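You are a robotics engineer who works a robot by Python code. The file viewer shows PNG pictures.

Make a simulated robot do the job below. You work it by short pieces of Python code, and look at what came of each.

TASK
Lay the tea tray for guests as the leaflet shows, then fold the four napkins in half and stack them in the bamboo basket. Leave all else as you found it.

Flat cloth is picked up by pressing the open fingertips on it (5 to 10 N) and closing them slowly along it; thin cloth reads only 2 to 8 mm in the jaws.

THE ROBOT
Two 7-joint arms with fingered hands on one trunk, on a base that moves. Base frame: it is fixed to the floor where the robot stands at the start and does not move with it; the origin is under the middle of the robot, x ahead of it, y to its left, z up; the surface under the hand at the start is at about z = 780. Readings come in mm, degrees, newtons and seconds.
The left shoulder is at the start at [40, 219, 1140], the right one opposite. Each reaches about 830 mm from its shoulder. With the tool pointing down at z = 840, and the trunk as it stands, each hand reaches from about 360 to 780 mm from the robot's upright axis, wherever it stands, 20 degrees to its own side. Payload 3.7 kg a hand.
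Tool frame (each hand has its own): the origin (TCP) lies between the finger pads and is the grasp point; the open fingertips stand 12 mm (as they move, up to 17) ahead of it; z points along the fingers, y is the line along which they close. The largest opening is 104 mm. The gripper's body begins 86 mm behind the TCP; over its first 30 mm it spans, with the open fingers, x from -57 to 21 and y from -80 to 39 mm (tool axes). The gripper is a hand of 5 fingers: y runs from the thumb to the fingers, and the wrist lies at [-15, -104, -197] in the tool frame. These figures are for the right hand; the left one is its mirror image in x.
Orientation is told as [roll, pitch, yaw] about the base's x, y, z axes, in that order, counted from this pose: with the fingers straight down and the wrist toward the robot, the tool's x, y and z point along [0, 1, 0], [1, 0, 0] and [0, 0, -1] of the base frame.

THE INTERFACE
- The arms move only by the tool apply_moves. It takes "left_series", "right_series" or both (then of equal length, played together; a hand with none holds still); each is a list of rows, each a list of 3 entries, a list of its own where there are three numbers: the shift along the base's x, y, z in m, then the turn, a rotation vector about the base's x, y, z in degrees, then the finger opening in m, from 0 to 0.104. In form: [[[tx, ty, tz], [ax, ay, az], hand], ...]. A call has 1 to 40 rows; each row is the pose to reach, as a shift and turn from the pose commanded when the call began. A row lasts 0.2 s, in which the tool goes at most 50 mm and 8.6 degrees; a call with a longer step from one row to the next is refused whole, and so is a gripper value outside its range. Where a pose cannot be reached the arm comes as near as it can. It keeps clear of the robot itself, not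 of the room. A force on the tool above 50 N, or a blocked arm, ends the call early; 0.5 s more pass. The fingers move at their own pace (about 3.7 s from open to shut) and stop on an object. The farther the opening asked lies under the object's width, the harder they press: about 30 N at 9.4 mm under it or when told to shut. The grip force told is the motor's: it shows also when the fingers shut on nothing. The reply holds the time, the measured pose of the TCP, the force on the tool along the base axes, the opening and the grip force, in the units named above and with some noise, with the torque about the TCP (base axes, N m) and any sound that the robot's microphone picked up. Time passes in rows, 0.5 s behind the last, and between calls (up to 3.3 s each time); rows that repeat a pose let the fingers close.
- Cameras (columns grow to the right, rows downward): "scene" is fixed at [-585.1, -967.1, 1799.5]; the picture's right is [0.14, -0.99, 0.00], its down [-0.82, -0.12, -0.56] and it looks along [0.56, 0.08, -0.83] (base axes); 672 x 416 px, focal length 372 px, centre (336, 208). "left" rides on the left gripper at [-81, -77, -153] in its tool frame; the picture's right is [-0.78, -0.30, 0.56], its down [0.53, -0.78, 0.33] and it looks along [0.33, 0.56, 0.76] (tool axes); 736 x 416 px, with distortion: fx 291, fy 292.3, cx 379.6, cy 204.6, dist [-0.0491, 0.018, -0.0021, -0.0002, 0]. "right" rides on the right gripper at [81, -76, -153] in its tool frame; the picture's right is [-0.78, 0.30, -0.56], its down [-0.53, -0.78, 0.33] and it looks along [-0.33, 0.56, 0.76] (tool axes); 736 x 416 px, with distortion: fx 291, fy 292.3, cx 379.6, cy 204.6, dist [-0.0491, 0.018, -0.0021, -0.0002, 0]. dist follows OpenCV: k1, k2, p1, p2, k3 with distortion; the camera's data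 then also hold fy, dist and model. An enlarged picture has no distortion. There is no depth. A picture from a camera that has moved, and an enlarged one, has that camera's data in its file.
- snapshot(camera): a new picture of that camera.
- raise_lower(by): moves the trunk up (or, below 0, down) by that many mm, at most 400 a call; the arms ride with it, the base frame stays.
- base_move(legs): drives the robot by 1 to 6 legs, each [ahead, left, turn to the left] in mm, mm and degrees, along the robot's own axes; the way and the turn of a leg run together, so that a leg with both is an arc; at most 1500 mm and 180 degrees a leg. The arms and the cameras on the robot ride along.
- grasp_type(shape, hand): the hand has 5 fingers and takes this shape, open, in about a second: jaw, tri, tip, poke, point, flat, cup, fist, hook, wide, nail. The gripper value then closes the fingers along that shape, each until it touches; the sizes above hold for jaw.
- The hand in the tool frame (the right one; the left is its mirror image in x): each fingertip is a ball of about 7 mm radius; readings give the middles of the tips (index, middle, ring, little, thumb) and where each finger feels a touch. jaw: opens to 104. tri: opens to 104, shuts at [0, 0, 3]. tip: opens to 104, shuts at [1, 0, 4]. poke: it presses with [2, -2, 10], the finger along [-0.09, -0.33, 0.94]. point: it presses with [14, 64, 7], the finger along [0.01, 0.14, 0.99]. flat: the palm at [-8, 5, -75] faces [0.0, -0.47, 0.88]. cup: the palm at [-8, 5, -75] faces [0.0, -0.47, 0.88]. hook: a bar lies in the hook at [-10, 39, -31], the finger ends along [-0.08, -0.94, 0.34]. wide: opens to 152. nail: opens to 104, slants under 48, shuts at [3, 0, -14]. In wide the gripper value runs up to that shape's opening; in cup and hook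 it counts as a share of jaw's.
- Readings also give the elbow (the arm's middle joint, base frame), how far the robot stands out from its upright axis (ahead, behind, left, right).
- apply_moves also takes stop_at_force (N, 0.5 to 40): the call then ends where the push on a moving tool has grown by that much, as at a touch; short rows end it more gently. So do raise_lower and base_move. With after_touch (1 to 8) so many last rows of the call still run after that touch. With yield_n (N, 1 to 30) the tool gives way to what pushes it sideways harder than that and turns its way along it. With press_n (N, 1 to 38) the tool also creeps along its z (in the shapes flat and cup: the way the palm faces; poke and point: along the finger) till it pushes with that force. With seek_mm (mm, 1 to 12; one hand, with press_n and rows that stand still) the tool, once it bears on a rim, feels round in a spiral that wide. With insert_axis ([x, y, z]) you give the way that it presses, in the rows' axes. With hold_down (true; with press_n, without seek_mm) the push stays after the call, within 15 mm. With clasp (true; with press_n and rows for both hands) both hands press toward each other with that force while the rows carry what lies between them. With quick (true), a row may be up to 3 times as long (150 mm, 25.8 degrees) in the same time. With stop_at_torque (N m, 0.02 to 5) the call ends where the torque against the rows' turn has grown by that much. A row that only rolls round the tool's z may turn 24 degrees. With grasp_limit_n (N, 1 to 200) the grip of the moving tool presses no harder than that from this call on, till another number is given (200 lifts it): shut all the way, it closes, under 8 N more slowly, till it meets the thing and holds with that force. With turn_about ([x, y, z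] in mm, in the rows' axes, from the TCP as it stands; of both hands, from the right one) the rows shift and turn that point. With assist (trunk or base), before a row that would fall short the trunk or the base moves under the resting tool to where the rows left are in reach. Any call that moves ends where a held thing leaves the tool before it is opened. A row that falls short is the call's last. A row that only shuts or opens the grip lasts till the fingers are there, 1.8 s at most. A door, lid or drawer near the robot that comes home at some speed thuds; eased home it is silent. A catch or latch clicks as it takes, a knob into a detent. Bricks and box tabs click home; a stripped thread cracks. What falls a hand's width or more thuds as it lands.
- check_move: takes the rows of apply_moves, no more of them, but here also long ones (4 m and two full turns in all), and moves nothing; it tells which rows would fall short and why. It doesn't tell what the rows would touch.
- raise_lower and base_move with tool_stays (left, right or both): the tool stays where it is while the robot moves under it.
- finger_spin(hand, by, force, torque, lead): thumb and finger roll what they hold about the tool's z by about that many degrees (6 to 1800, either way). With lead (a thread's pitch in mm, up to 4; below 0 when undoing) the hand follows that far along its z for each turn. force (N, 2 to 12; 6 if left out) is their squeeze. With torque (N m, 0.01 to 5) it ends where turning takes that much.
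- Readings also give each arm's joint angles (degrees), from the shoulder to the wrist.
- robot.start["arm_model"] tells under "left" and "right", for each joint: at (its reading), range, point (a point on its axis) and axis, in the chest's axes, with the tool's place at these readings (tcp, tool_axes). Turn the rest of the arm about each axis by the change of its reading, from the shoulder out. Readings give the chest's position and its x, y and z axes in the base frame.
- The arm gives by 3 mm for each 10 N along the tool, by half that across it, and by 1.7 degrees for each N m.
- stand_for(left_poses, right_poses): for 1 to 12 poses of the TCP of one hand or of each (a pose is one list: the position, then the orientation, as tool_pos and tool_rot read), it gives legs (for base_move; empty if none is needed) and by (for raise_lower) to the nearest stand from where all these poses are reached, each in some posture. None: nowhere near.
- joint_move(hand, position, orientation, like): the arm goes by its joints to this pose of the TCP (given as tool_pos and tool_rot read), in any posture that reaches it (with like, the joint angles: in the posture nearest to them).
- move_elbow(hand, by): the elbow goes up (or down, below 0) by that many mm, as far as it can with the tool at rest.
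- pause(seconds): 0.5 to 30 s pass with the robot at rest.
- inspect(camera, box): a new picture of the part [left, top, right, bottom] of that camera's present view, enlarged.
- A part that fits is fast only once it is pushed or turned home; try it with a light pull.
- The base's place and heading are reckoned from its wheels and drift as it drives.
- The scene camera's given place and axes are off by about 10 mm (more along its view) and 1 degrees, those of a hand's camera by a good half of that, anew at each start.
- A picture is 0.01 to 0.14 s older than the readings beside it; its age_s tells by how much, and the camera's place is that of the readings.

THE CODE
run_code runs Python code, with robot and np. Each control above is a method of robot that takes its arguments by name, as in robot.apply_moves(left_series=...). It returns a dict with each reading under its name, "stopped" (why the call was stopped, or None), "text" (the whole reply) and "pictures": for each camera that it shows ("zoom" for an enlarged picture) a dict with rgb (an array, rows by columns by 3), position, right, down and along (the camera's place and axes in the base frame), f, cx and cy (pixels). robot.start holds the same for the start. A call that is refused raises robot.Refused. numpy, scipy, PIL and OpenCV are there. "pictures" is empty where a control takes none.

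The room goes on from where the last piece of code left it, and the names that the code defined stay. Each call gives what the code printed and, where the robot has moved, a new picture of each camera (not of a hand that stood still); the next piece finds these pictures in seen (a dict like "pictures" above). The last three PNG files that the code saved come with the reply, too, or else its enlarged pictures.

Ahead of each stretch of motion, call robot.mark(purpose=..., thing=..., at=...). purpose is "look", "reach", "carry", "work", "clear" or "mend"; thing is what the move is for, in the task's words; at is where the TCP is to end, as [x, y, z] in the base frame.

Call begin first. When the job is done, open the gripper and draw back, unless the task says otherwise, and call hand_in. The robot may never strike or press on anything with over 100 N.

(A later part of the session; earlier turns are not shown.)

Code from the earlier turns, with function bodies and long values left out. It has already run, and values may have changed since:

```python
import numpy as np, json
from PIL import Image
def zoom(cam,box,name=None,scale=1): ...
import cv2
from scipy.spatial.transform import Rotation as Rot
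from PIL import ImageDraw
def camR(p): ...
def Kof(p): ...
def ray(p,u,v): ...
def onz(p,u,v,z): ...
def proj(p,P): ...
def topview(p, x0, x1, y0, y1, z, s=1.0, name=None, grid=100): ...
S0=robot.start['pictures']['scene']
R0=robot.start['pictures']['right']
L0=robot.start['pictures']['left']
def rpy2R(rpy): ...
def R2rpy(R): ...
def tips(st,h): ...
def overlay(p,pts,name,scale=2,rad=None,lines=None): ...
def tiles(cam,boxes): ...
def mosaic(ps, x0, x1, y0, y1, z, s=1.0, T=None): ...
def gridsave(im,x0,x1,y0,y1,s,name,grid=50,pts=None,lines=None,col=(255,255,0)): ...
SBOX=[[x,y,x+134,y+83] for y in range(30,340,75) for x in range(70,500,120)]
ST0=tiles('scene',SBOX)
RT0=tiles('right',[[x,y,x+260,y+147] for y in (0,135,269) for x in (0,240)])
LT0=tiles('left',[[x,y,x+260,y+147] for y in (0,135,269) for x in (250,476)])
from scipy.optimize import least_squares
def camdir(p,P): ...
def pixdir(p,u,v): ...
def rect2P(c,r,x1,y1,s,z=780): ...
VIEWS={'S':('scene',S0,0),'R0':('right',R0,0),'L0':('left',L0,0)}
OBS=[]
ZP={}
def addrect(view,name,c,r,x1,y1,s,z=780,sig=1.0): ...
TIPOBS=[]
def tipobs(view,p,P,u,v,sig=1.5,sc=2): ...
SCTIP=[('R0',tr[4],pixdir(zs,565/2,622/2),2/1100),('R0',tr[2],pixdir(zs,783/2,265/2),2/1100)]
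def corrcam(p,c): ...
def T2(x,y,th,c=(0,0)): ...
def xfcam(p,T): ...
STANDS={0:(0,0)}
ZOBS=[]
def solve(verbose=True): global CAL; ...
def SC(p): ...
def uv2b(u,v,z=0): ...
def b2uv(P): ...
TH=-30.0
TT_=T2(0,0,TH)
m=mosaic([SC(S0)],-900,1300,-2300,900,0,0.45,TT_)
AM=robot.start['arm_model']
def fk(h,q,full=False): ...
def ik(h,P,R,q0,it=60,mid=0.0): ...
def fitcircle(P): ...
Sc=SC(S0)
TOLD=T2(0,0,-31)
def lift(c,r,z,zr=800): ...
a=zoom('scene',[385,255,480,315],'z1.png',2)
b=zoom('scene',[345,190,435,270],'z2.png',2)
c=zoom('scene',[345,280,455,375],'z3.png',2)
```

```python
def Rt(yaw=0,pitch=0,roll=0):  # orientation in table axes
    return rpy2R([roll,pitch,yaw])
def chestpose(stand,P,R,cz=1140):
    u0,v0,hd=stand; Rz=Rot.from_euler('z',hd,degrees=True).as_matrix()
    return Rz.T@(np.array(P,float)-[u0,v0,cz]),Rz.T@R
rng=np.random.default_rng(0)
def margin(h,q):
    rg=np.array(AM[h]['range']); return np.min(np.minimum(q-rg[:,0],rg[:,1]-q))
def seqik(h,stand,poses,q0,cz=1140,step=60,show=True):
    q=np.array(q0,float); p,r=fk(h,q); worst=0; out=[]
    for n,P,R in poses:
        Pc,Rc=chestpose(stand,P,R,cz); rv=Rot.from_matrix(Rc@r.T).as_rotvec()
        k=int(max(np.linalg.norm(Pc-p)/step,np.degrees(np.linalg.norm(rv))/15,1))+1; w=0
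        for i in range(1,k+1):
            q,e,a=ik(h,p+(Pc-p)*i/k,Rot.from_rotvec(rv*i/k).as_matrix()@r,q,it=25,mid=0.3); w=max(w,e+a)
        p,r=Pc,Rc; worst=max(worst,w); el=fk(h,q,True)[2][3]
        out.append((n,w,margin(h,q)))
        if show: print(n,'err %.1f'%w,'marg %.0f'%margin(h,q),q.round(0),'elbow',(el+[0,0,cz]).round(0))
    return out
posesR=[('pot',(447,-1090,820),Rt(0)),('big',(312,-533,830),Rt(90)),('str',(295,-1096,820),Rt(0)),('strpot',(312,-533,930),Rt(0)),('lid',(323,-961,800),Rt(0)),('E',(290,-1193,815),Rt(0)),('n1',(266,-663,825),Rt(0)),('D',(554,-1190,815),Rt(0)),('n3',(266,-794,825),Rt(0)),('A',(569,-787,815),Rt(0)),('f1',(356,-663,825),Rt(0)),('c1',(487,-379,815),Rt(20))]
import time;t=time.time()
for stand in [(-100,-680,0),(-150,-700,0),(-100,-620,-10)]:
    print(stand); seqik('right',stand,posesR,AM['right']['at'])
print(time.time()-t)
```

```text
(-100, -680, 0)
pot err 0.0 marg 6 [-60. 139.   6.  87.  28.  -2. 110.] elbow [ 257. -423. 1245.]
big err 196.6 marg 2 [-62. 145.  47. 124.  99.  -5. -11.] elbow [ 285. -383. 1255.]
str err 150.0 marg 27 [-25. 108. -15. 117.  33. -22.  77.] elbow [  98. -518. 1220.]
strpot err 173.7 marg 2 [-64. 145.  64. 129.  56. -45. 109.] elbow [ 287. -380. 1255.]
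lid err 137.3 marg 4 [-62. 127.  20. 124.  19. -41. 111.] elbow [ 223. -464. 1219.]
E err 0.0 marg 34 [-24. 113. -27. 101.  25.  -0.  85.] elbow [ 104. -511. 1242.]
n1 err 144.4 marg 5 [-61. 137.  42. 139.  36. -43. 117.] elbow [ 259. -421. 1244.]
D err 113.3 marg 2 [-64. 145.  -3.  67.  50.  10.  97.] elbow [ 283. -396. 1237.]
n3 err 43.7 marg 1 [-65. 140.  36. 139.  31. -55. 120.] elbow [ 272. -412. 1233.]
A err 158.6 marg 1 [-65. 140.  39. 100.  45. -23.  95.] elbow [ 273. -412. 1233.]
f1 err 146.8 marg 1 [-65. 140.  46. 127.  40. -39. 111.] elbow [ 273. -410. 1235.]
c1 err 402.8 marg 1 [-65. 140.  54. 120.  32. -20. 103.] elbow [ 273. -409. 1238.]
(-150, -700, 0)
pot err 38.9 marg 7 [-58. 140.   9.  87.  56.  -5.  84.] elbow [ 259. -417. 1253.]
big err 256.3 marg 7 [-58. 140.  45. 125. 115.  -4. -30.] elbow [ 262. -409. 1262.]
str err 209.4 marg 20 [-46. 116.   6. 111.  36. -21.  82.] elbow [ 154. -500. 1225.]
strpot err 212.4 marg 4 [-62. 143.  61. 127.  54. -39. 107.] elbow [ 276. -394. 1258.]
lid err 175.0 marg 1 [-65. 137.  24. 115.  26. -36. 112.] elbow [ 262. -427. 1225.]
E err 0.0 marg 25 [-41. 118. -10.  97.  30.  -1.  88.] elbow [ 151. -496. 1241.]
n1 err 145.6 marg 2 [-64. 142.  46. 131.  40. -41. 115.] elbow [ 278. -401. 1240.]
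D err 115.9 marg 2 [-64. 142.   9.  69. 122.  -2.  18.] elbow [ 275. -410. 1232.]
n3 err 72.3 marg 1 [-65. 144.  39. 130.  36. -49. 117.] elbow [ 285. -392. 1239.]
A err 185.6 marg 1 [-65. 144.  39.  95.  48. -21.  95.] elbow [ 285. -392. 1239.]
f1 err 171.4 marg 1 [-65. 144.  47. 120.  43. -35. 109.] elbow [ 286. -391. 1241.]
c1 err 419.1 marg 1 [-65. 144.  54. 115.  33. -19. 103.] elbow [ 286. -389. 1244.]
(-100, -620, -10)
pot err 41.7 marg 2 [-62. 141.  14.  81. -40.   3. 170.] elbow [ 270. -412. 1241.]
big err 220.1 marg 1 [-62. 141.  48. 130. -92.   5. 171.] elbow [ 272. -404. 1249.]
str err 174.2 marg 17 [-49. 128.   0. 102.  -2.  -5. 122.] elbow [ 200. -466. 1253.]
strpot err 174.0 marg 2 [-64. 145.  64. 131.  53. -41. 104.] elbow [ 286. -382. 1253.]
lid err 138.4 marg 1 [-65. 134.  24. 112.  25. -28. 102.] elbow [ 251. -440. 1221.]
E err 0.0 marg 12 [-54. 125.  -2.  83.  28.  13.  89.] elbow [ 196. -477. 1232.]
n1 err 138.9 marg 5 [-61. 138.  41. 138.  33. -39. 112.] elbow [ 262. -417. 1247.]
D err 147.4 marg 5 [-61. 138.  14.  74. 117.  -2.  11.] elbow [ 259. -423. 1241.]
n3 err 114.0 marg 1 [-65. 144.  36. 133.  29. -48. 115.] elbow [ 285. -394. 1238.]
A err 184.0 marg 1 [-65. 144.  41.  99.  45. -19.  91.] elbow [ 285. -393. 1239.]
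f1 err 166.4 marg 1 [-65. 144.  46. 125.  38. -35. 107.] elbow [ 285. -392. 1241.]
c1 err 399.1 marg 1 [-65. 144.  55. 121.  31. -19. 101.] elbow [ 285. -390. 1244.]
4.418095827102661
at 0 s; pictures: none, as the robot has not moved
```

```python
def allik(h,stand,P,R,cz=1140,n=30):
    Pc,Rc=chestpose(stand,P,R,cz); rg=np.array(AM[h]['range']); sol=[]
    for i in range(n):
        q0=rg[:,0]+(rg[:,1]-rg[:,0])*rng.uniform(.15,.85,7)
        q,e,a=ik(h,Pc,Rc,q0,it=60,mid=0.3)
        if e<1 and a<.5: sol.append(q)
    sol.sort(key=lambda q:-margin(h,q)); return sol
stand=(-100,-680,0)
for q in allik('right',stand,(447,-1090,930),Rt(0))[:12]: print(q.round(0),round(margin('right',q)),(fk('right',q,True)[2][3]+[0,0,1140]).round(0))
q0=[30,60,-40,90,0,0,60]
for stand in [(-100,-680,0),(-150,-700,0),(-100,-620,-10)]:
    Pc,Rc=chestpose(stand,(447,-1090,930),Rt(0)); q,e,a=ik('right',Pc,Rc,q0,mid=.3)
    print(stand); seqik('right',stand,posesR,q)
```

```text
[ 59.  68. -52.  92.  66. -65.  21.] 50 [ 163. -503. 1083.]
[ 48.  62. -34.  92.  61. -71.  18.] 44 [ 168. -492. 1048.]
[ 37.  40.  -1.  92.  40. -91.   2.] 24 [ 201. -421.  960.]
[ 113.   68. -123.   92.   81.  -44.   29.] 24 [ 166. -505. 1184.]
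[ 37.  37.   3.  92.  37. -93.  -1.] 22 [ 209. -406.  951.]
[-46. 123.  23.  92.  94. -29.  30.] 20 [ 182. -478. 1252.]
[ 120.   66. -133.   92.   84.  -41.   29.] 14 [ 168. -500. 1201.]
[  58.   -5.   50.   92.  -19. -101.  -51.] 14 [ 316. -203.  984.]
[-54. 116.  38.  92.  87. -37.  30.] 12 [ 172. -495. 1218.]
[109. -11. 117.  92. 112.  62.  90.] 12 [ 341. -171. 1233.]
[ 68. -12.  64.  92. 147.  95. 117.] 11 [ 335. -169. 1032.]
[107. -12. 115.  92. -67. -63. -89.] 11 [ 343. -167. 1225.]
(-100, -680, 0)
pot err 0.0 marg 53 [ 76.  68. -94.  87.  66. -39.  32.] elbow [ 174. -502. 1107.]
big err 0.0 marg 30 [ 69.   7. -84.  84.  80. -55. -17.] elbow [ 337. -237. 1031.]
str err 0.0 marg 27 [ 44.  93. -71. 117.  50. -35.  47.] elbow [  47. -534. 1144.]
strpot err 0.0 marg 16 [ 87.  -7. -90.  96.  51. -98. 100.] elbow [ 352. -158. 1125.]
lid err 0.0 marg 20 [ 69.  72. -98. 124.  31. -55.  73.] elbow [ 147. -512. 1098.]
E err 0.0 marg 43 [ 60.  96. -88. 101.  80. -25.  12.] elbow [  27. -533. 1150.]
n1 err 0.0 marg 10 [  60.   16.  -88.  122.   24. -105.   95.] elbow [ 309. -285.  987.]
D err 0.0 marg 14 [ 72.  37. -65.  16.  92. -47. -32.] elbow [ 293. -394. 1069.]
n3 err 0.0 marg 8 [ 53.  44. -81. 136.  22. -94.  85.] elbow [ 237. -420.  998.]
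A err 0.0 marg 41 [ 69.  18. -75.  60.  42. -60.  48.] elbow [ 329. -295. 1035.]
f1 err 0.0 marg 23 [ 63.  17. -83. 106.  28. -92.  84.] elbow [ 317. -289. 1003.]
c1 err 284.6 marg 1 [ 41. -22. -49.  48.  16. -83.  28.] elbow [241. -84. 933.]
(-150, -700, 0)
pot err 0.0 marg 53 [ 77.  58. -94.  76.  70. -40.  28.] elbow [ 219. -475. 1099.]
big err 0.0 marg 23 [ 70.   0. -81.  67.  86. -57. -30.] elbow [ 339. -196. 1036.]
str err 0.0 marg 33 [ 48.  83. -68. 111.  52. -42.  43.] elbow [  88. -528. 1109.]
strpot err 0.0 marg 13 [ 85. -10. -87.  82.  47. -94.  90.] elbow [ 348. -141. 1113.]
lid err 0.0 marg 29 [ 68.  64. -93. 115.  36. -56.  70.] elbow [ 188. -491. 1083.]
E err 0.0 marg 47 [ 63.  88. -87.  97.  75. -31.  17.] elbow [  68. -532. 1129.]
n1 err 0.0 marg 17 [ 63.  13. -87. 111.  27. -98.  90.] elbow [ 319. -271. 1000.]
D err 31.0 marg 28 [ 69.  39. -64.  30.  78. -40. -14.] elbow [ 282. -404. 1057.]
n3 err 0.0 marg 18 [ 56.  38. -79. 126.  26. -91.  81.] elbow [ 259. -397.  999.]
A err 0.0 marg 26 [ 73.   3. -72.  30.  47. -51.  34.] elbow [ 346. -212. 1054.]
f1 err 0.0 marg 29 [ 65.  12. -82.  93.  30. -86.  79.] elbow [ 327. -262. 1012.]
c1 err 183.8 marg 4 [ 67. -19. -75.  33.  45. -34.  37.] elbow [ 312.  -93. 1032.]
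(-100, -620, -10)
pot err 0.0 marg 53 [ 78.  53. -94.  68.  83. -38.   8.] elbow [ 243. -456. 1096.]
big err 0.0 marg 28 [ 68.   5. -83.  83.  85. -58. -28.] elbow [ 336. -223. 1027.]
str err 0.0 marg 42 [ 50.  79. -67. 102.  67. -39.  20.] elbow [ 104. -524. 1098.]
strpot err 0.0 marg 17 [ 84.  -6. -88. 100.  48. -97.  92.] elbow [ 352. -162. 1109.]
lid err 0.0 marg 32 [ 69.  65. -93. 112.  42. -48.  56.] elbow [ 181. -496. 1087.]
E err 0.0 marg 61 [ 66.  80. -86.  83.  96. -33. -12.] elbow [ 108. -525. 1113.]
n1 err 0.0 marg 17 [ 59.  19. -87. 123.  24. -98.  85.] elbow [ 304. -301.  985.]
D err 44.9 marg 19 [ 71.  31. -61.  21.  83. -40. -30.] elbow [ 308. -365. 1060.]
n3 err 6.9 marg 12 [ 52.  45. -76. 132.  26. -84.  71.] elbow [ 230. -427. 1000.]
A err 0.0 marg 30 [ 70.   7. -72.  45.  47. -54.  33.] elbow [ 340. -237. 1039.]
f1 err 0.0 marg 28 [ 62.  16. -81. 105.  28. -87.  74.] elbow [ 314. -285.  997.]
c1 err 206.6 marg 3 [  79.  -20. -109.   36.   61.  -51.   63.] elbow [ 325.  -89. 1080.]
at 0 s; pictures: none, as the robot has not moved
```

```python
def leg_to(state,u,v,hd):
    x,y,h=state['robot x, y, heading']; P=uv2b(u,v); dth=TH+hd-h
    d=Rot.from_euler('z',-(h+dth/2),degrees=True).as_matrix()[:2,:2]@(P[:2]-[x,y])
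    k=np.sinc(np.radians(dth/2)/np.pi)
    return [float(d[0]/k),float(d[1]/k),float(dth)]
LAST=dict(robot.start)
def upd(r):
    global LAST
    for k,v in r.items():
        if k not in ('pictures','text'): LAST[k]=v
    return r
leg=leg_to(LAST,-100,-680,0); print(leg)
robot.mark(purpose='reach',thing='teapot',at=[float(a) for a in uv2b(87,-1352,917)])
r=upd(robot.base_move(legs=[leg])); print(r['text'])
print(b2uv(LAST['robot x, y, heading'][:2]+[0]))
```

```text
[-273.0218453341234, -639.3428826386762, -30.1]
time_s: 4.3
left_tool_pos: [-92.5, -804.2, 894.9]
left_tool_rot: [0.0, 0.2, -30.9]
left_force: [-0.2, 0.0, -0.2]
left_torque: [0.0, -0.04, 0.0]
left_grip_width: 103.6
left_grip_force: 0.1
left_shape: jaw
left_fingertips: [[-5.8, 57.8, 3.4], [11.6, 59.2, 3.4], [28.1, 60.2, 0.7], [43.5, 57.4, -19.1], [-0.2, -59.7, 3.0]]
left_joint angles: [40.7, -3.1, -53.3, 111.3, 1.6, -116.0, 54.0]
left_elbow: [-114.2, -516.1, 908.9]
right_tool_pos: [-610.1, -1218.2, 918.1]
right_tool_rot: [-0.3, 0.1, -31.1]
right_force: [0.3, 0.3, 0.5]
right_torque: [-0.03, 0.06, -0.03]
right_grip_width: 103.6
right_grip_force: 0.1
right_shape: jaw
right_fingertips: [[5.2, 57.9, 3.3], [-11.5, 59.3, 4.0], [-27.7, 59.0, -0.2], [-43.3, 56.9, -18.9], [-0.6, -58.9, 2.4]]
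right_joint angles: [31.3, 126.8, -85.4, 88.3, 3.0, 37.9, 90.5]
right_elbow: [-718.1, -937.1, 1290.1]
trunk travel left (down, up): [-377.0, 94.0]
robot x, y, heading: [-429.1, -547.8, -30.6]
stands out: [500.0, 360.0, 280.0, 730.0]
chest position: [-429.0, -547.5, 1139.6]
chest axes: [[0.8595, -0.5111, -0.0003], [0.5111, 0.8595, 0.0016], [-0.0006, -0.0015, 1.0]]
[ -97.71 -688.96    0.  ]
at 4 s; pictures: scene, right, left
```

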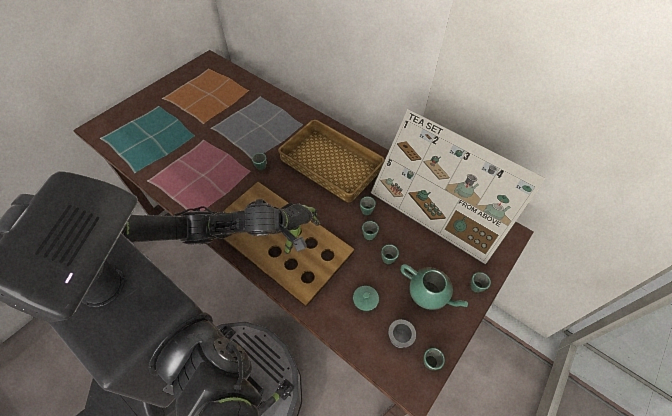

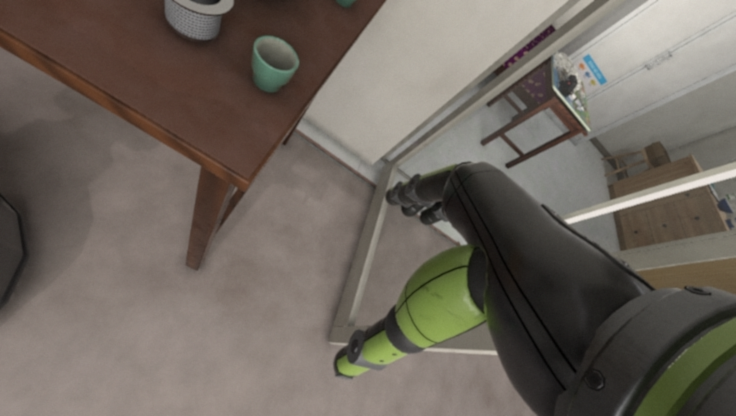

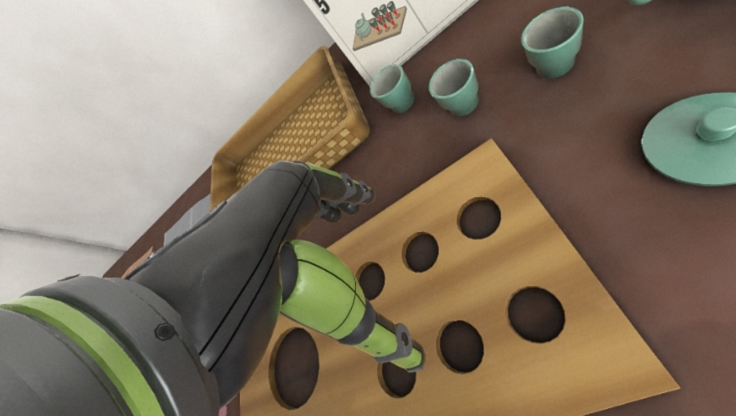

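```python
from scipy.ndimage import gaussian_filter, map_coordinates
from scipy.optimize import minimize
R1=seen['right'];L1=seen['left'];S1=seen['scene']
STANDS[1]=tuple(LAST['robot x, y, heading'][:2])
VIEWS['R1']=('right',R1,1);VIEWS['L1']=('left',L1,1)
PICS={'S':[S0]+ST0,'R0':[R0]+RT0,'L0':[L0]+LT0}
def alltiles(cam):
    if cam=='scene': return tiles('scene',SBOX)
    return tiles(cam,[[x,y,x+260,y+147] for y in (0,135,269) for x in (0,238,476)])
PICS['R1']=[R1]+alltiles('right'); PICS['L1']=[L1]+alltiles('left'); PICS['S1']=[S1]+alltiles('scene')
CURST=1
def VC(view,p):
    if view.startswith('S'): return SC(p)
    cam,_,s=VIEWS[view]; q=corrcam(p,CAL[cam])
    T=CAL['TT'].get(view); 
    if T is None: T=T2(*CAL['st'].get(s,np.zeros(3)),STANDS[s])
    return xfcam(q,T)
def vm(view,u0,u1,v0,v1,z,s): return mosaic([VC(view,p) for p in PICS[view]],u0,u1,v0,v1,z,s,TT_)
gridsave(vm('L1',180,700,-1050,-400,800,1.7),180,700,-1050,-400,1.7,'z1.png')
a=zoom('right',[140,0,340,113],'z2.png',2)
b=zoom('left',[500,0,736,200],'z3.png',2)
```

```text
at 4 s; pictures: z1.png, z2.png, z3.png
```

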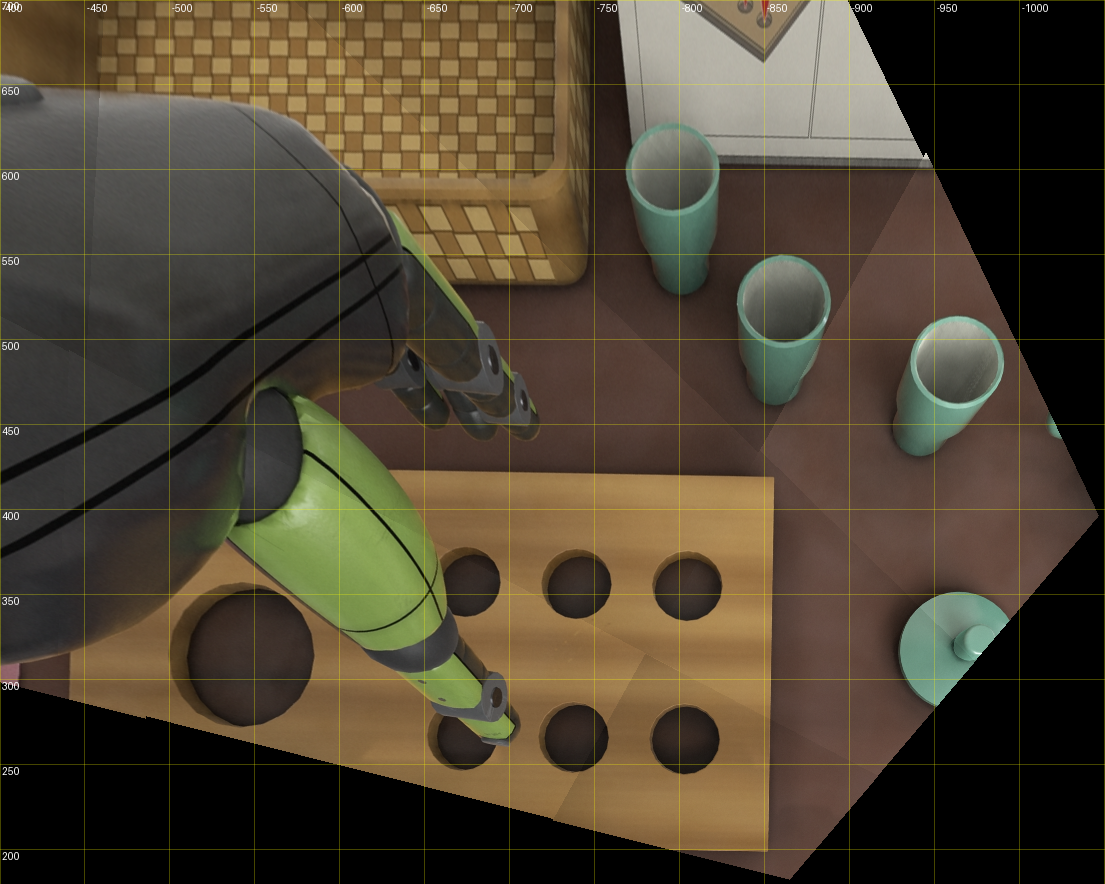

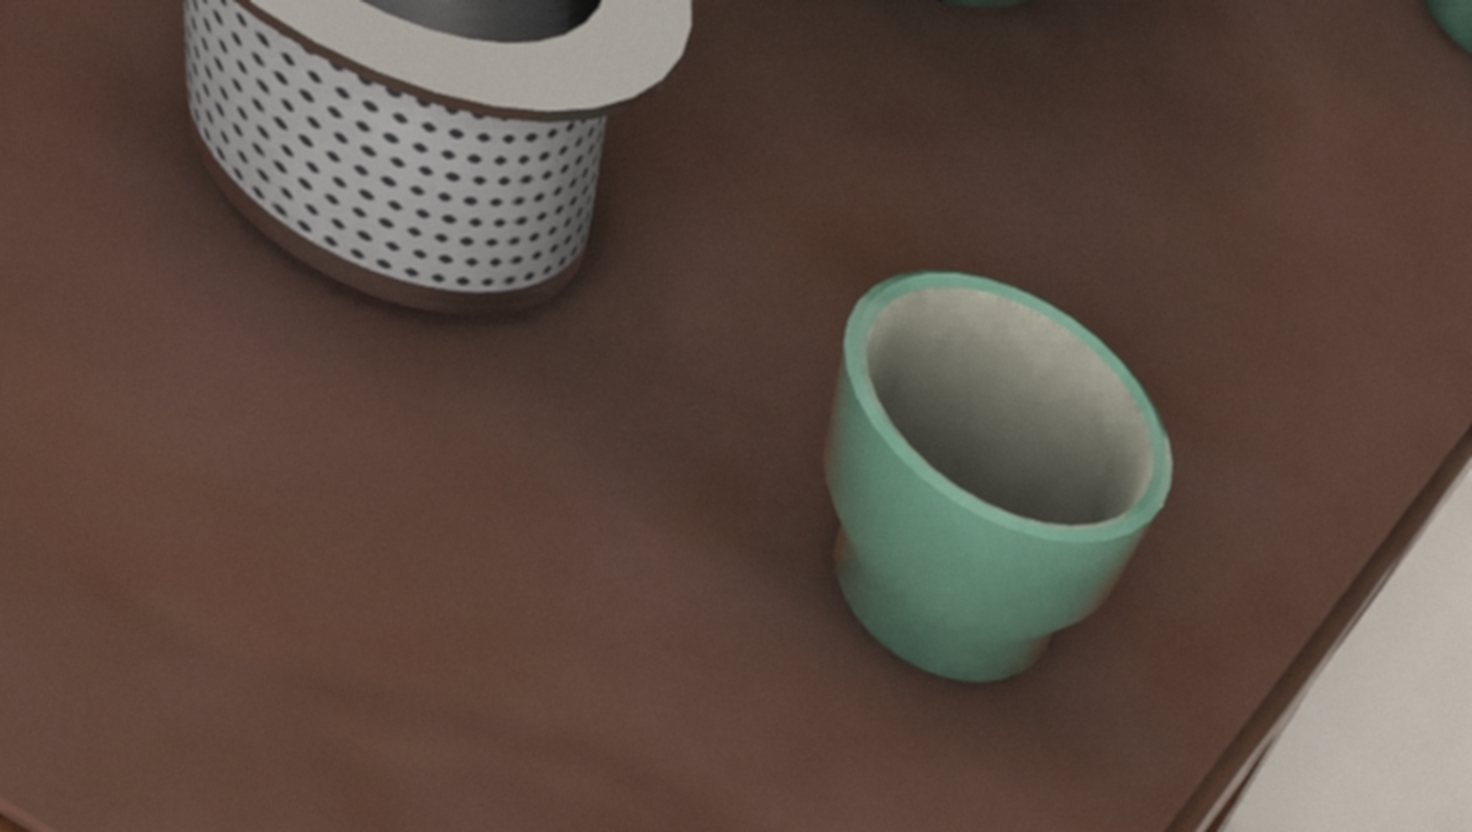

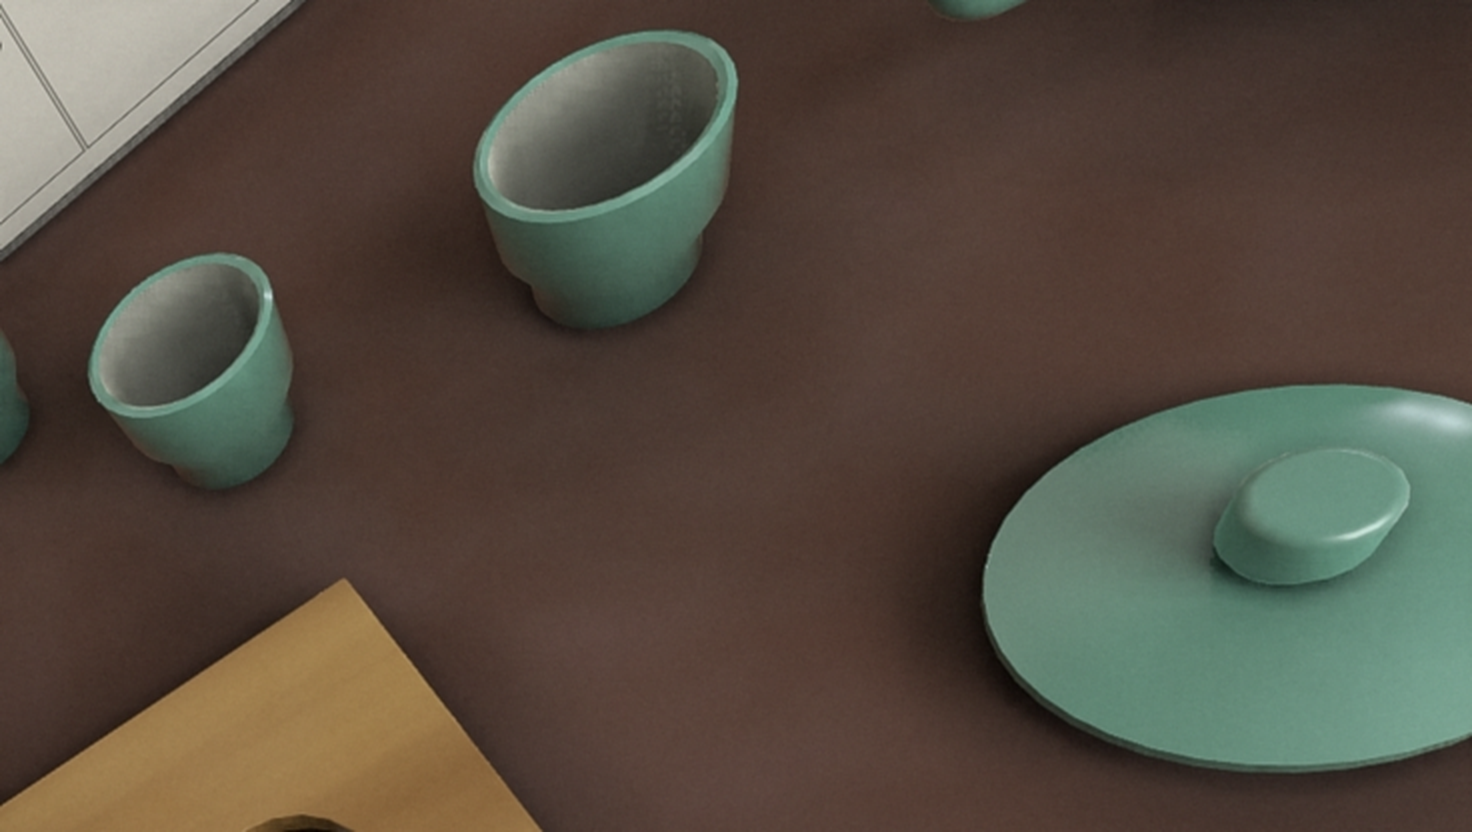

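```python
FITS=[]
def feat(im,kind):
    f=im.astype(float)+4
    if kind in('green_in','green_out'): g=(f[...,1]-f[...,0])/(f[...,1]+f[...,0])*200; return g if kind=='green_in' else -g   # value rises outward
    if kind=='hole': return np.log(f.sum(2))*60
    if kind=='bright': return -np.log(f[...,2])*60
def circfit(view,c,z,r0,kind,search=8,dr=2.5,s=4,arc=None,fixr=False):
    H=int(r0+search+dr+5); u0,u1,v0,v1=c[0]-H,c[0]+H,c[1]-H,c[1]+H
    im=vm(view,u0,u1,v0,v1,z,s); valid=cv2.erode((im.sum(2)>0).astype(np.uint8),np.ones((9,9)))
    F=gaussian_filter(feat(im,kind),1.5); gy,gx=np.gradient(F); gy*=valid; gx*=valid
    an=np.radians(np.arange(0,360,4)) if arc is None else np.radians(np.arange(arc[0],arc[1],3))
    cu,cv_=np.cos(an),np.sin(an)
    def score(p):
        rr=(u1-(p[0]+p[2]*cu))*s-.5; cc=(v1-(p[1]+p[2]*cv_))*s-.5
        g=-(map_coordinates(gy,[rr,cc],order=1)*cu+map_coordinates(gx,[rr,cc],order=1)*cv_)
        return np.mean(np.tanh(g/2.5))
    best=max(((score((c[0]+a,c[1]+b,r)),(c[0]+a,c[1]+b,r)) for a in np.arange(-search,search+.1,.8) for b in np.arange(-search,search+.1,.8) for r in ([r0] if fixr else np.arange(r0-dr,r0+dr+.1,.8))))
    if fixr: o=minimize(lambda p:-score([p[0],p[1],r0]),best[1][:2],method='Nelder-Mead',options={'initial_simplex':np.array(best[1][:2])+np.r_[np.zeros((1,2)),np.eye(2)*.4]}); p=np.r_[o.x,r0]
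    else: o=minimize(lambda p:-score(p),best[1],method='Nelder-Mead',options={'initial_simplex':np.array(best[1])+np.r_[np.zeros((1,3)),np.eye(3)*.4]}); p=o.x
    I=Image.fromarray(im); d=ImageDraw.Draw(I)
    for a in np.radians(np.arange(0,360,10)):
        x,y=(v1-p[1]-p[2]*np.sin(a))*s-.5,(u1-p[0]-p[2]*np.cos(a))*s-.5; d.ellipse([x-1,y-1,x+1,y+1],fill=(255,0,0))
    I=I.resize((260,260),Image.LANCZOS); ImageDraw.Draw(I).text((2,2),'%s %.1f %.1f r%.1f s%.2f'%(view,p[0],p[1],p[2],-o.fun),fill=(255,255,0)); FITS.append(I)
    return p
def showfits(name='fits.png'):
    n=len(FITS); W=min(n,6); I=Image.new('RGB',(260*W,260*((n+W-1)//W)))
    for i,f in enumerate(FITS): I.paste(f,(260*(i%W),260*(i//W)))
    I.save(name); FITS.clear()
def addpt(view,name,u,v,z,sig=0.6):
    q=VC(view,PICS[view][0]); P=uv2b(u,v,z); vv='S' if view.startswith('S') else view
    OBS[:]=[o for o in OBS if not(o[0]==vv and o[1]==name)]
    OBS.append((vv,name,camdir(q,P),sig/np.linalg.norm(P-q['position'])))
def addcirc(view,name,c,z,r0,kind,sig=0.6,**k):
    p=circfit(view,c,z,r0,kind,**k); addpt(view,name,p[0],p[1],z,sig); return p
SG={'cupA':(568.6,-786.8),'cupB':(498.8,-847.4),'cupC':(467.4,-940.9),'cupD':(553.6,-1190),'cupE':(290.5,-1192.8),'cup1':(487,-379)}
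for n,c in SG.items(): addcirc('S1',n,c,826,22,'green_in',search=3); ZP[n]=(48,8)
WG={'big':(311.6,-532.9),'n1':(265.8,-663.3),'n2':(265.3,-728.6),'n3':(265.3,-793.9),'f1':(356.4,-663.7),'f2':(356.4,-729),'f3':(355.9,-794.3)}
for n,c in WG.items(): addcirc('S',n,c,800,42.5 if n=='big' else 20.3,'hole',search=2,dr=1); ZP[n]=(22,6)
addcirc('S','lid',(322.9,-961.4),790,36.3,'green_out',search=3); ZP['lid']=(12,8)
addcirc('S','potrim',(447,-1090.4),868,30.5,'green_in',search=3); ZP['potrim']=(90,20)
addcirc('S','str',(295.3,-1095.8),820,35.7,'bright',search=3); ZP['str']=(42,10)
for n,c in {'n2':(266,-738),'n3':(264,-803),'f2':(356,-739),'f3':(355,-804)}.items(): addcirc('L1',n,c,800,20.3,'hole',search=3,dr=1)
addcirc('L1','big',(314,-543),800,42.5,'hole',search=3,dr=1)
for n,c in {'cupA':(562,-797),'cupB':(491,-856),'cupC':(461,-948)}.items(): addcirc('L1',n,c,826,22,'green_in',search=8)
addcirc('R1','cupE',(285,-1198),826,22,'green_in',search=12)
showfits()
```

```text
at 4 s; pictures: fits.png
```

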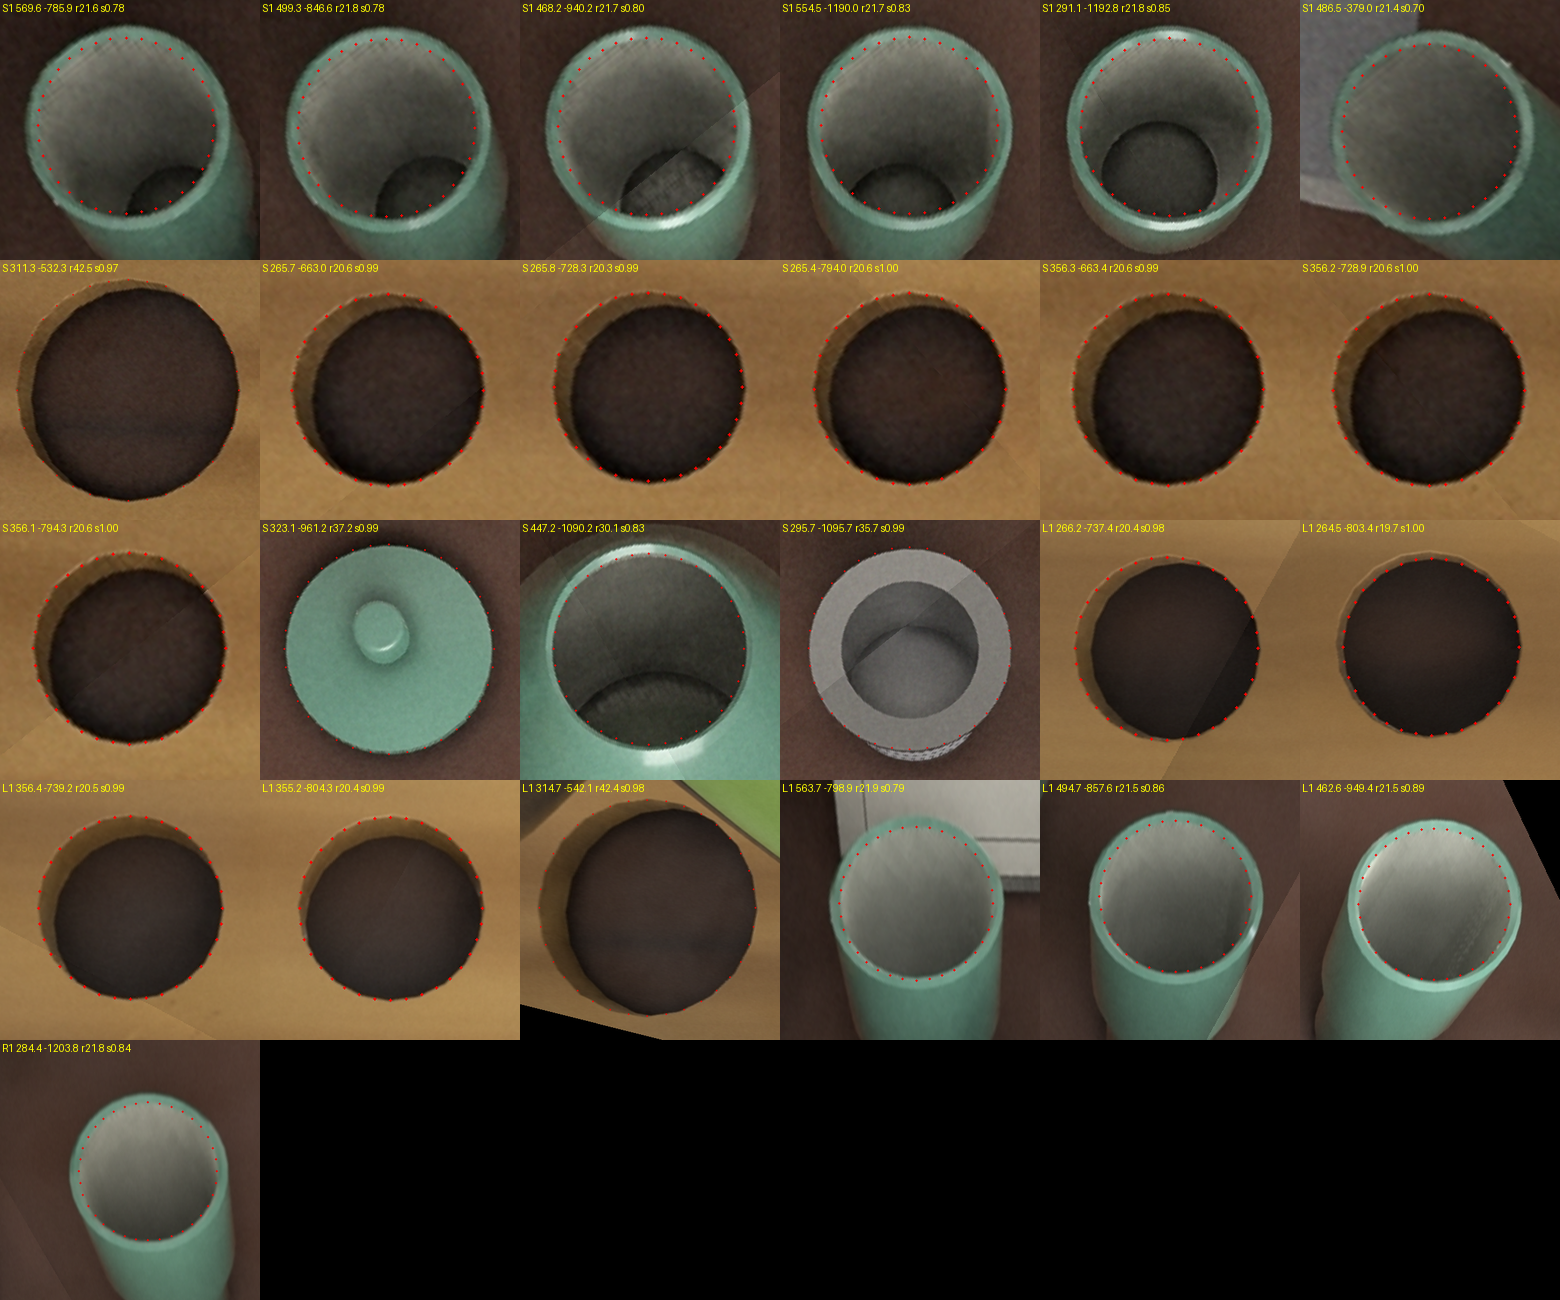

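```python
GROUPS=[list(SG),list(WG)+['trayFL']]
def solve(verbose=True):
    global CAL
    pts=sorted({o[1] for o in OBS}); hv=[v for v in VIEWS if VIEWS[v][0]!='scene']; sts=[s for s in STANDS if s!=0]
    pi={n:k for k,n in enumerate(pts)}; vn=list(VIEWS); vi={v:k for k,v in enumerate(vn)}
    ov=np.array([vi[o[0]] for o in OBS]); op=np.array([pi[o[1]] for o in OBS]); od=np.array([o[2] for o in OBS]); os_=np.array([o[3] for o in OBS])[:,None]
    zi=np.array([pi[n] for n in pts if n in ZP]); zo=np.array([ZP[n] for n in pts if n in ZP],float)
    ncam=19+3*len(sts)+6*len(hv)
    def unpack(x):
        d={'scene':x[0:6],'right':x[6:12],'left':x[12:18],'tz':x[18]};i=19
        d['st']={0:np.zeros(3)}
        for s in sts: d['st'][s]=x[i:i+3];i+=3
        d['v']={}
        for v in hv: d['v'][v]=x[i:i+6];i+=6
        d['PP']=x[i:].reshape(-1,3); return d
    cache={}
    def cams(d):
        C={};TT={}
        for v,(cam,p,s) in VIEWS.items():
            key=(v,d[cam].tobytes())+((d['v'][v].tobytes(),d['st'][s].tobytes()) if cam!='scene' else ())
            if key not in cache:
                q=corrcam(p,d[cam]);T=None
                if cam!='scene':
                    e=d['v'][v]; T=np.eye(4); T[:3,:3]=Rot.from_rotvec(np.radians(e[3:])).as_matrix(); c=p['position']+150*p['along']; T[:3,3]=c-T[:3,:3]@c+e[:3]
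                    T=T2(*d['st'][s],STANDS[s])@T; q=xfcam(q,T)
                cache[key]=((camR(q),q['position']),T)
            C[v],T=cache[key]
            if T is not None: TT[v]=T
        return C,TT
    def cd(C,P):
        a=C[0]@(P-C[1]); return a/np.linalg.norm(a)
    def res(x):
        d=unpack(x);C,TT=cams(d);r=[];PP=d['PP']
        Rs=np.array([C[v][0] for v in vn]); ts=np.array([C[v][1] for v in vn])
        a=np.einsum('nij,nj->ni',Rs[ov],PP[op]-ts[ov]); a/=np.linalg.norm(a,axis=1)[:,None]; r.append(((a-od)/os_).ravel())
        for v,P,dr,sg in TIPOBS: r.append((cd(C[v],TT[v][:3,:3]@P+TT[v][:3,3])-dr)/sg)
        for v,P,dr,sg in SCTIP: r.append((cd(C['S'],TT[v][:3,:3]@P+TT[v][:3,3])-dr)/sg)
        r.append((PP[zi,2]-d['tz']-zo[:,0])/zo[:,1])
        for g in GROUPS:
            z=PP[[pi[n] for n in g if n in pi],2]; r.append((z-z.mean())/0.2)
        for n,z,sg in ZOBS: r.append([((d['tz'] if n=='tz' else PP[pi[n],2])-z)/sg])
        r.append(d['scene']/[8,8,15,.8,.8,.8]); r.append(d['right']/[4,4,6,.5,.5,.5]); r.append(d['left']/[4,4,6,.5,.5,.5]); r.append([(d['tz']-780)/4])
        for s in sts: r.append(d['st'][s]/[20,20,2])
        for v in hv: r.append(d['v'][v]/[2,2,2,.2,.2,.2])
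        return np.concatenate(r)
    x0=np.zeros(ncam+3*len(pts)); x0[0:6]=CAL['scene'];x0[6:12]=CAL['right'];x0[12:18]=CAL['left'];x0[18]=CAL['tz']
    for k,s in enumerate(sts): x0[19+3*k:22+3*k]=CAL['st'].get(s,np.zeros(3))
    for k,n in enumerate(pts):
        o=[o for o in OBS if o[1]==n][0]; p=VC(o[0],VIEWS[o[0]][1]); dd=camR(p).T@o[2]; z=778+ZP.get(n,(30,))[0]
        x0[ncam+3*k:ncam+3*k+3]=CAL['P'][n] if n in CAL['P'] else p['position']+dd*(z-p['position'][2])/dd[2]
    s=least_squares(res,x0,loss='soft_l1',x_scale='jac',max_nfev=60); d=unpack(s.x); d['C'],d['TT']=cams(d); d['P']={n:d['PP'][pi[n]] for n in pts}; CAL=d
    if verbose:
        print('cost',round(s.cost,1),'n',len(s.fun))
        for k in ('scene','right','left','tz','st'): print(k,CAL[k])
        for v in hv[-8:]: print(' ',v,CAL['v'][v])
        rr=s.fun[:3*len(OBS)].reshape(-1,3)
        print('big',[(o[0],o[1],round(float(np.linalg.norm(q)),1)) for o,q in zip(OBS,rr) if np.linalg.norm(q)>1.8])
    return CAL
def W(n): return b2uv(CAL['P'][n])
t=time.time(); solve(); print(time.time()-t)
for n in list(SG)+list(WG)+['lid','potrim','str']: print(n,W(n))
```

```text
cost 9.7 n 275
scene [-1.69  0.82 -3.61 -0.11 -0.18 -0.48]
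right [ 1.04 -4.96 -7.14  0.52 -0.3   0.28]
left [ -0.96  -4.77 -10.29   0.21   0.02  -0.6 ]
tz 778.0330160913542
st {0: array([0., 0., 0.]), 1: array([1.43, 4.78, 0.69])}
  R0 [-0.1   0.63 -0.38  0.08 -0.03  0.  ]
  L0 [ 0.17 -0.79  0.04 -0.02  0.05  0.03]
  R1 [ 0.14  0.27  0.06  0.01 -0.01  0.01]
  L1 [-0.12 -0.22  0.73 -0.07 -0.05  0.01]
big []
0.5331881046295166
cupA [ 570.17 -785.96  824.66]
cupB [ 499.98 -846.69  824.67]
cupC [ 468.72 -940.44  824.67]
cupD [  554.94 -1190.32   824.67]
cupE [  291.39 -1193.15   824.67]
cup1 [ 487.47 -378.53  824.68]
big [ 311.51 -532.96  800.38]
n1 [ 265.72 -663.73  800.38]
n2 [ 265.82 -729.03  800.38]
n3 [ 265.22 -794.94  800.39]
f1 [ 356.33 -664.1   800.38]
f2 [ 356.3  -729.52  800.38]
f3 [ 356.12 -794.84  800.38]
lid [ 323.1  -961.64  790.03]
potrim [  446.87 -1090.63   868.03]
str [  295.64 -1096.1    820.03]
at 4 s; pictures: none, as the robot has not moved
```

```python
def Tst(s=None): 
    s=CURST if s is None else s
    return T2(*CAL['st'].get(s,np.zeros(3)),STANDS[s])
def told(P,R=None):   # table coords (true) -> told base coords
    Ti=np.linalg.inv(Tst())@TT_; p=Ti[:3,:3]@np.array(P,float)+Ti[:3,3]
    return p if R is None else (p,Ti[:3,:3]@R)
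def true_(p,R=None):
    Ti=np.linalg.inv(TT_)@Tst(); P=Ti[:3,:3]@np.array(p,float)+Ti[:3,3]
    return P if R is None else (P,Ti[:3,:3]@R)
def pose(h): return true_(LAST[h+'_tool_pos'],rpy2R(LAST[h+'_tool_rot']))
def chest():
    return true_(LAST['chest position'],np.array(LAST['chest axes']).T)
def curstand():
    c,R=chest(); return (c[0],c[1],np.degrees(np.arctan2(R[1,0],R[0,0])))
def fkT(h,q):
    c,R=chest(); p,r,pts,ax=fk(h,q,True); return R@p+c,R@r,pts@R.T+c
stand=curstand(); print(stand)
qs=np.array(LAST['right_joint angles']); print(fkT('right',qs)[0],pose('right')[0])
Pc,Rc=chestpose(stand,(435,-1085,950),Rt(0))
for seed in ([59,68,-52,92,66,-65,21],[76,68,-94,87,66,-39,32],[48,62,-34,92,61,-71,18]):
    qg,e,a=ik('right',Pc,Rc,seed); print(qg.round(0),e,a)
    for t in np.linspace(0,1,7):
        p,r,pts=fkT('right',qs+(qg-qs)*t); print('  ',p.round(0),R2rpy(r).round(0),'elbow',pts[3].round(0))
print('left'); seqik('left',stand,[('park',(430,-300,930),Rt(0)),('c1',(487,-379,812),Rt(0)),('n1up',(266,-664,880),Rt(0)),('n1',(266,-664,820),Rt(0)),('n1y',(266,-664,820),Rt(-20)),('f1',(356,-664,820),Rt(0))],LAST['left_joint angles']);
```

```text
(np.float64(-98.93194107441353), np.float64(-683.796244827223), np.float64(-0.04843412473940677))
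[   87.59 -1350.06   920.67] [   87.65 -1352.99   918.1 ]
[ 60.  69. -51.  96.  67. -68.  24.] 0.0048242665312506665 0.0010244664524996522
   [   88. -1350.   921.] [-0.  0. -0.] elbow [ -148. -1165.  1290.]
   [  203. -1357.   911.] [ -7. -14.  -2.] elbow [ -132. -1191.  1246.]
   [  295. -1347.   914.] [-10. -22.  -6.] elbow [ -106. -1208.  1203.]
   [  363. -1317.   917.] [ -9. -24. -12.] elbow [  -73. -1216.  1164.]
   [  410. -1261.   918.] [ -6. -19. -15.] elbow [  -33. -1216.  1131.]
   [  435. -1180.   926.] [ -3. -10. -11.] elbow [   11. -1208.  1106.]
   [  435. -1085.   949.] [ 0.  0. -0.] elbow [   57. -1191.  1089.]
[ 89.  73. -88.  96.  74. -58.  28.] 0.02498938620071062 0.002165813879154198
   [   88. -1350.   921.] [-0.  0. -0.] elbow [ -148. -1165.  1290.]
   [  182. -1355.   899.] [ -3. -14.  -5.] elbow [ -144. -1189.  1240.]
   [  264. -1346.   890.] [ -3. -21. -12.] elbow [ -123. -1206.  1195.]
   [  334. -1314.   886.] [ -1. -22. -17.] elbow [  -89. -1216.  1159.]
   [  391. -1255.   891.] [  0. -17. -18.] elbow [  -45. -1217.  1136.]
   [  427. -1175.   911.] [  1.  -9. -12.] elbow [    5. -1211.  1130.]
   [  435. -1085.   949.] [0. 0. 0.] elbow [   53. -1197.  1140.]
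[ 49.  64. -33.  96.  62. -74.  20.] 0.004153384211439345 0.0012575501962168779
   [   88. -1350.   921.] [-0.  0. -0.] elbow [ -148. -1165.  1290.]
   [  217. -1354.   914.] [ -9. -14.   0.] elbow [ -125. -1192.  1245.]
   [  316. -1340.   921.] [-13. -22.  -3.] elbow [  -95. -1210.  1200.]
   [  385. -1307.   927.] [-13. -25.  -9.] elbow [  -60. -1217.  1157.]
   [  427. -1252.   929.] [ -9. -20. -13.] elbow [  -21. -1214.  1118.]
   [  444. -1174.   933.] [ -5. -11. -11.] elbow [   21. -1202.  1083.]
   [  435. -1085.   949.] [ 0.  0. -0.] elbow [   63. -1180.  1055.]
left
park err 0.0 marg 44 [ 54.  67. -47. 100.  62. -69.  28.] elbow [ 158.  509. 1072.]
c1 err 0.0 marg 55 [ 51.  49. -55.  87.  45. -60.  35.] elbow [ 218.  451. 1009.]
n1up err 0.0 marg 4 [  64.   21.  -81.  130.   32. -111.   92.] elbow [ 313.  315. 1007.]
n1 err 0.0 marg 14 [  63.   22.  -92.  126.   26. -101.   97.] elbow [ 308.  324. 1003.]
n1y err 0.0 marg 16 [ 66.  30. -94. 128.  28. -84.  81.] elbow [ 301.  362. 1024.]
f1 err 0.0 marg 27 [ 67.  23. -89. 110.  31. -88.  88.] elbow [ 317.  327. 1024.]
at 4 s; pictures: none, as the robot has not moved
```

```python
from scipy.ndimage import convolve1d
GRIP={'left':0.104,'right':0.104}
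def mkpath(h,wps,smooth=1.0,start=None):
    # wps: dicts/tuples (P,R,grip_mm or None,speed mm/row); returns list of (P,R,g) in table coords
    P0,R0=pose(h) if start is None else start; K=20; Ps=[np.array(P0,float)];Qs=[Rot.from_matrix(R0).as_quat()];g=GRIP[h];Gs=[g];Pp,Rp=Ps[0],R0
    for w in wps:
        P=Pp if w[0] is None else np.array(w[0],float); R=Rp if (len(w)<2 or w[1] is None) else w[1]
        if len(w)>2 and w[2] is not None: g=w[2]/1000
        v=w[3] if len(w)>3 and w[3] else 44; rv=Rot.from_matrix(R@Rp.T).as_rotvec()
        T=max(np.linalg.norm(P-Pp)/v,np.degrees(np.linalg.norm(rv))/7.8,w[4] if len(w)>4 else 0.05); n=int(np.ceil(T*K))
        for i in range(1,n+1):
            Ps.append(Pp+(P-Pp)*i/n); q=(Rot.from_rotvec(rv*i/n)*Rot.from_matrix(Rp)).as_quat(); Qs.append(q if q@Qs[-1]>0 else -q); Gs.append(g)
        Pp,Rp=P,R
    hw=int(smooth*K); 
    A=np.c_[np.array(Ps),np.array(Qs)]; Gs=np.array(Gs)
    if hw:
        A=np.pad(A,((hw,hw),(0,0)),mode='edge'); Gs=np.r_[np.full(hw,Gs[1]),Gs[1],Gs[1:],np.full(hw,Gs[-1])]; k=np.bartlett(2*hw+1); A=convolve1d(A,k/k.sum(),axis=0,mode='nearest')
    n=int(np.ceil((len(A)-1)/K)); idx=np.round(np.linspace(0,len(A)-1,n+1)[1:]).astype(int)
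    return [(A[i,:3],Rot.from_quat(A[i,3:]).as_matrix(),float(Gs[i])) for i in idx]
def torows(h,path,start=None):
    P0,R0=pose(h) if start is None else start; M=(np.linalg.inv(Tst())@TT_)[:3,:3]
    return [[[float(a) for a in M@(P-P0)/1000],[float(a) for a in M@Rot.from_matrix(R@R0.T).as_rotvec(degrees=True)],float(g)] for P,R,g in path]
def series(**hs):
    n=max(len(p) for p in hs.values()); return {h+'_series':torows(h,p+[p[-1]]*(n-len(p))) for h,p in hs.items()}
def rep(r=None,hs=('left','right')):
    if r is not None and r.get('stopped'): print('STOPPED:',r['stopped'])
    for h in hs:
        P,R=pose(h); M=(np.linalg.inv(TT_)@Tst())[:3,:3]
        print(h,P.round(1),R2rpy(R).round(1),'F',(M@LAST[h+'_force']).round(1),'T',(M@LAST[h+'_torque']).round(2),'w',LAST[h+'_grip_width'],'gf',LAST[h+'_grip_force'],'q',np.round(LAST[h+'_joint angles']).astype(int).tolist())
    if r is not None:
        std=('time_s','trunk','robot x','stands','chest')
        for l in r['text'].split('\n'):
            if l.startswith(std): continue
            if any(l.startswith(h+'_'+k) for h in('left','right') for k in('tool_pos','tool_rot','force:','torque:','grip_','shape','fingertips','joint','elbow')): continue
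            print('  |',l)
def run(paths,check=False,**kw):
    s=series(**paths)
    if check: r=robot.check_move(**s); print(r['text']); return r
    r=upd(robot.apply_moves(**s,**kw))
    for h,p in paths.items(): GRIP[h]=p[-1][2]
    rep(r,list(paths)); return r
def mark(purpose,thing,P): robot.mark(purpose=purpose,thing=thing,at=[round(float(a),1) for a in told(P)])
pl=mkpath('left',[((420,-300,925),Rt(0))])
run({'left':pl},check=True)
mark('clear','tea tray',(420,-300,925))
r=run({'left':pl})
mark('reach','teapot',(435,-1085,950))
r=upd(robot.grasp_type(shape='wide',hand='right')); GRIP['right']=0.152; rep(r,['right']); print(LAST['right_fingertips'])
p,R=told((435,-1085,950),Rt(0))
r=upd(robot.joint_move(hand='right',position=p.tolist(),orientation=R2rpy(R).tolist(),like=[60,69,-51,96,67,-68,24])); rep(r)
```

```text
every row is in reach
left fingertips at the last pose, as now bent (base frame): [[260.0, -517.0, 923.0], [269.0, -503.0, 922.0], [279.0, -489.0, 926.0], [284.0, -475.0, 945.0], [162.0, -452.0, 924.0]]
left [ 419.4 -300.7  925. ] [ 0.   0.  -0.1] F [-0.3 -0.2  0.2] T [ 0.03 -0.01  0.  ] w 103.6 gf 0.0 q [46, 67, -37, 102, 60, -71, 27]
  | left joints allow a turn about the tool's z of: [120.0, -170.0]
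right [   87.2 -1354.2   917.2] [-0.2  0.1 -0.4] F [ 0.2  0.1 -0.2] T [-0.02  0.01 -0.02] w 151.0 gf 0.0 q [31, 126, -86, 88, 3, 38, 90]
[[5.6, 81.5, -14.0], [-11.1, 82.3, -11.9], [-28.1, 80.0, -13.3], [-43.8, 71.6, -31.0], [-1.4, -82.9, -14.9]]
left [ 420.5 -300.9  924.5] [ 0.  0. -0.] F [ 0.2 -0.3  0. ] T [0.03 0.02 0.01] w 103.6 gf 0.1 q [46, 67, -37, 102, 60, -71, 27]
right [  434.6 -1085.5   950. ] [ 0.1  0.  -0.1] F [ 0.   0.1 -0.1] T [-0.01  0.01 -0.02] w 151.7 gf 0.1 q [59, 69, -49, 96, 66, -69, 24]
at 12 s; pictures: scene, right, left
```

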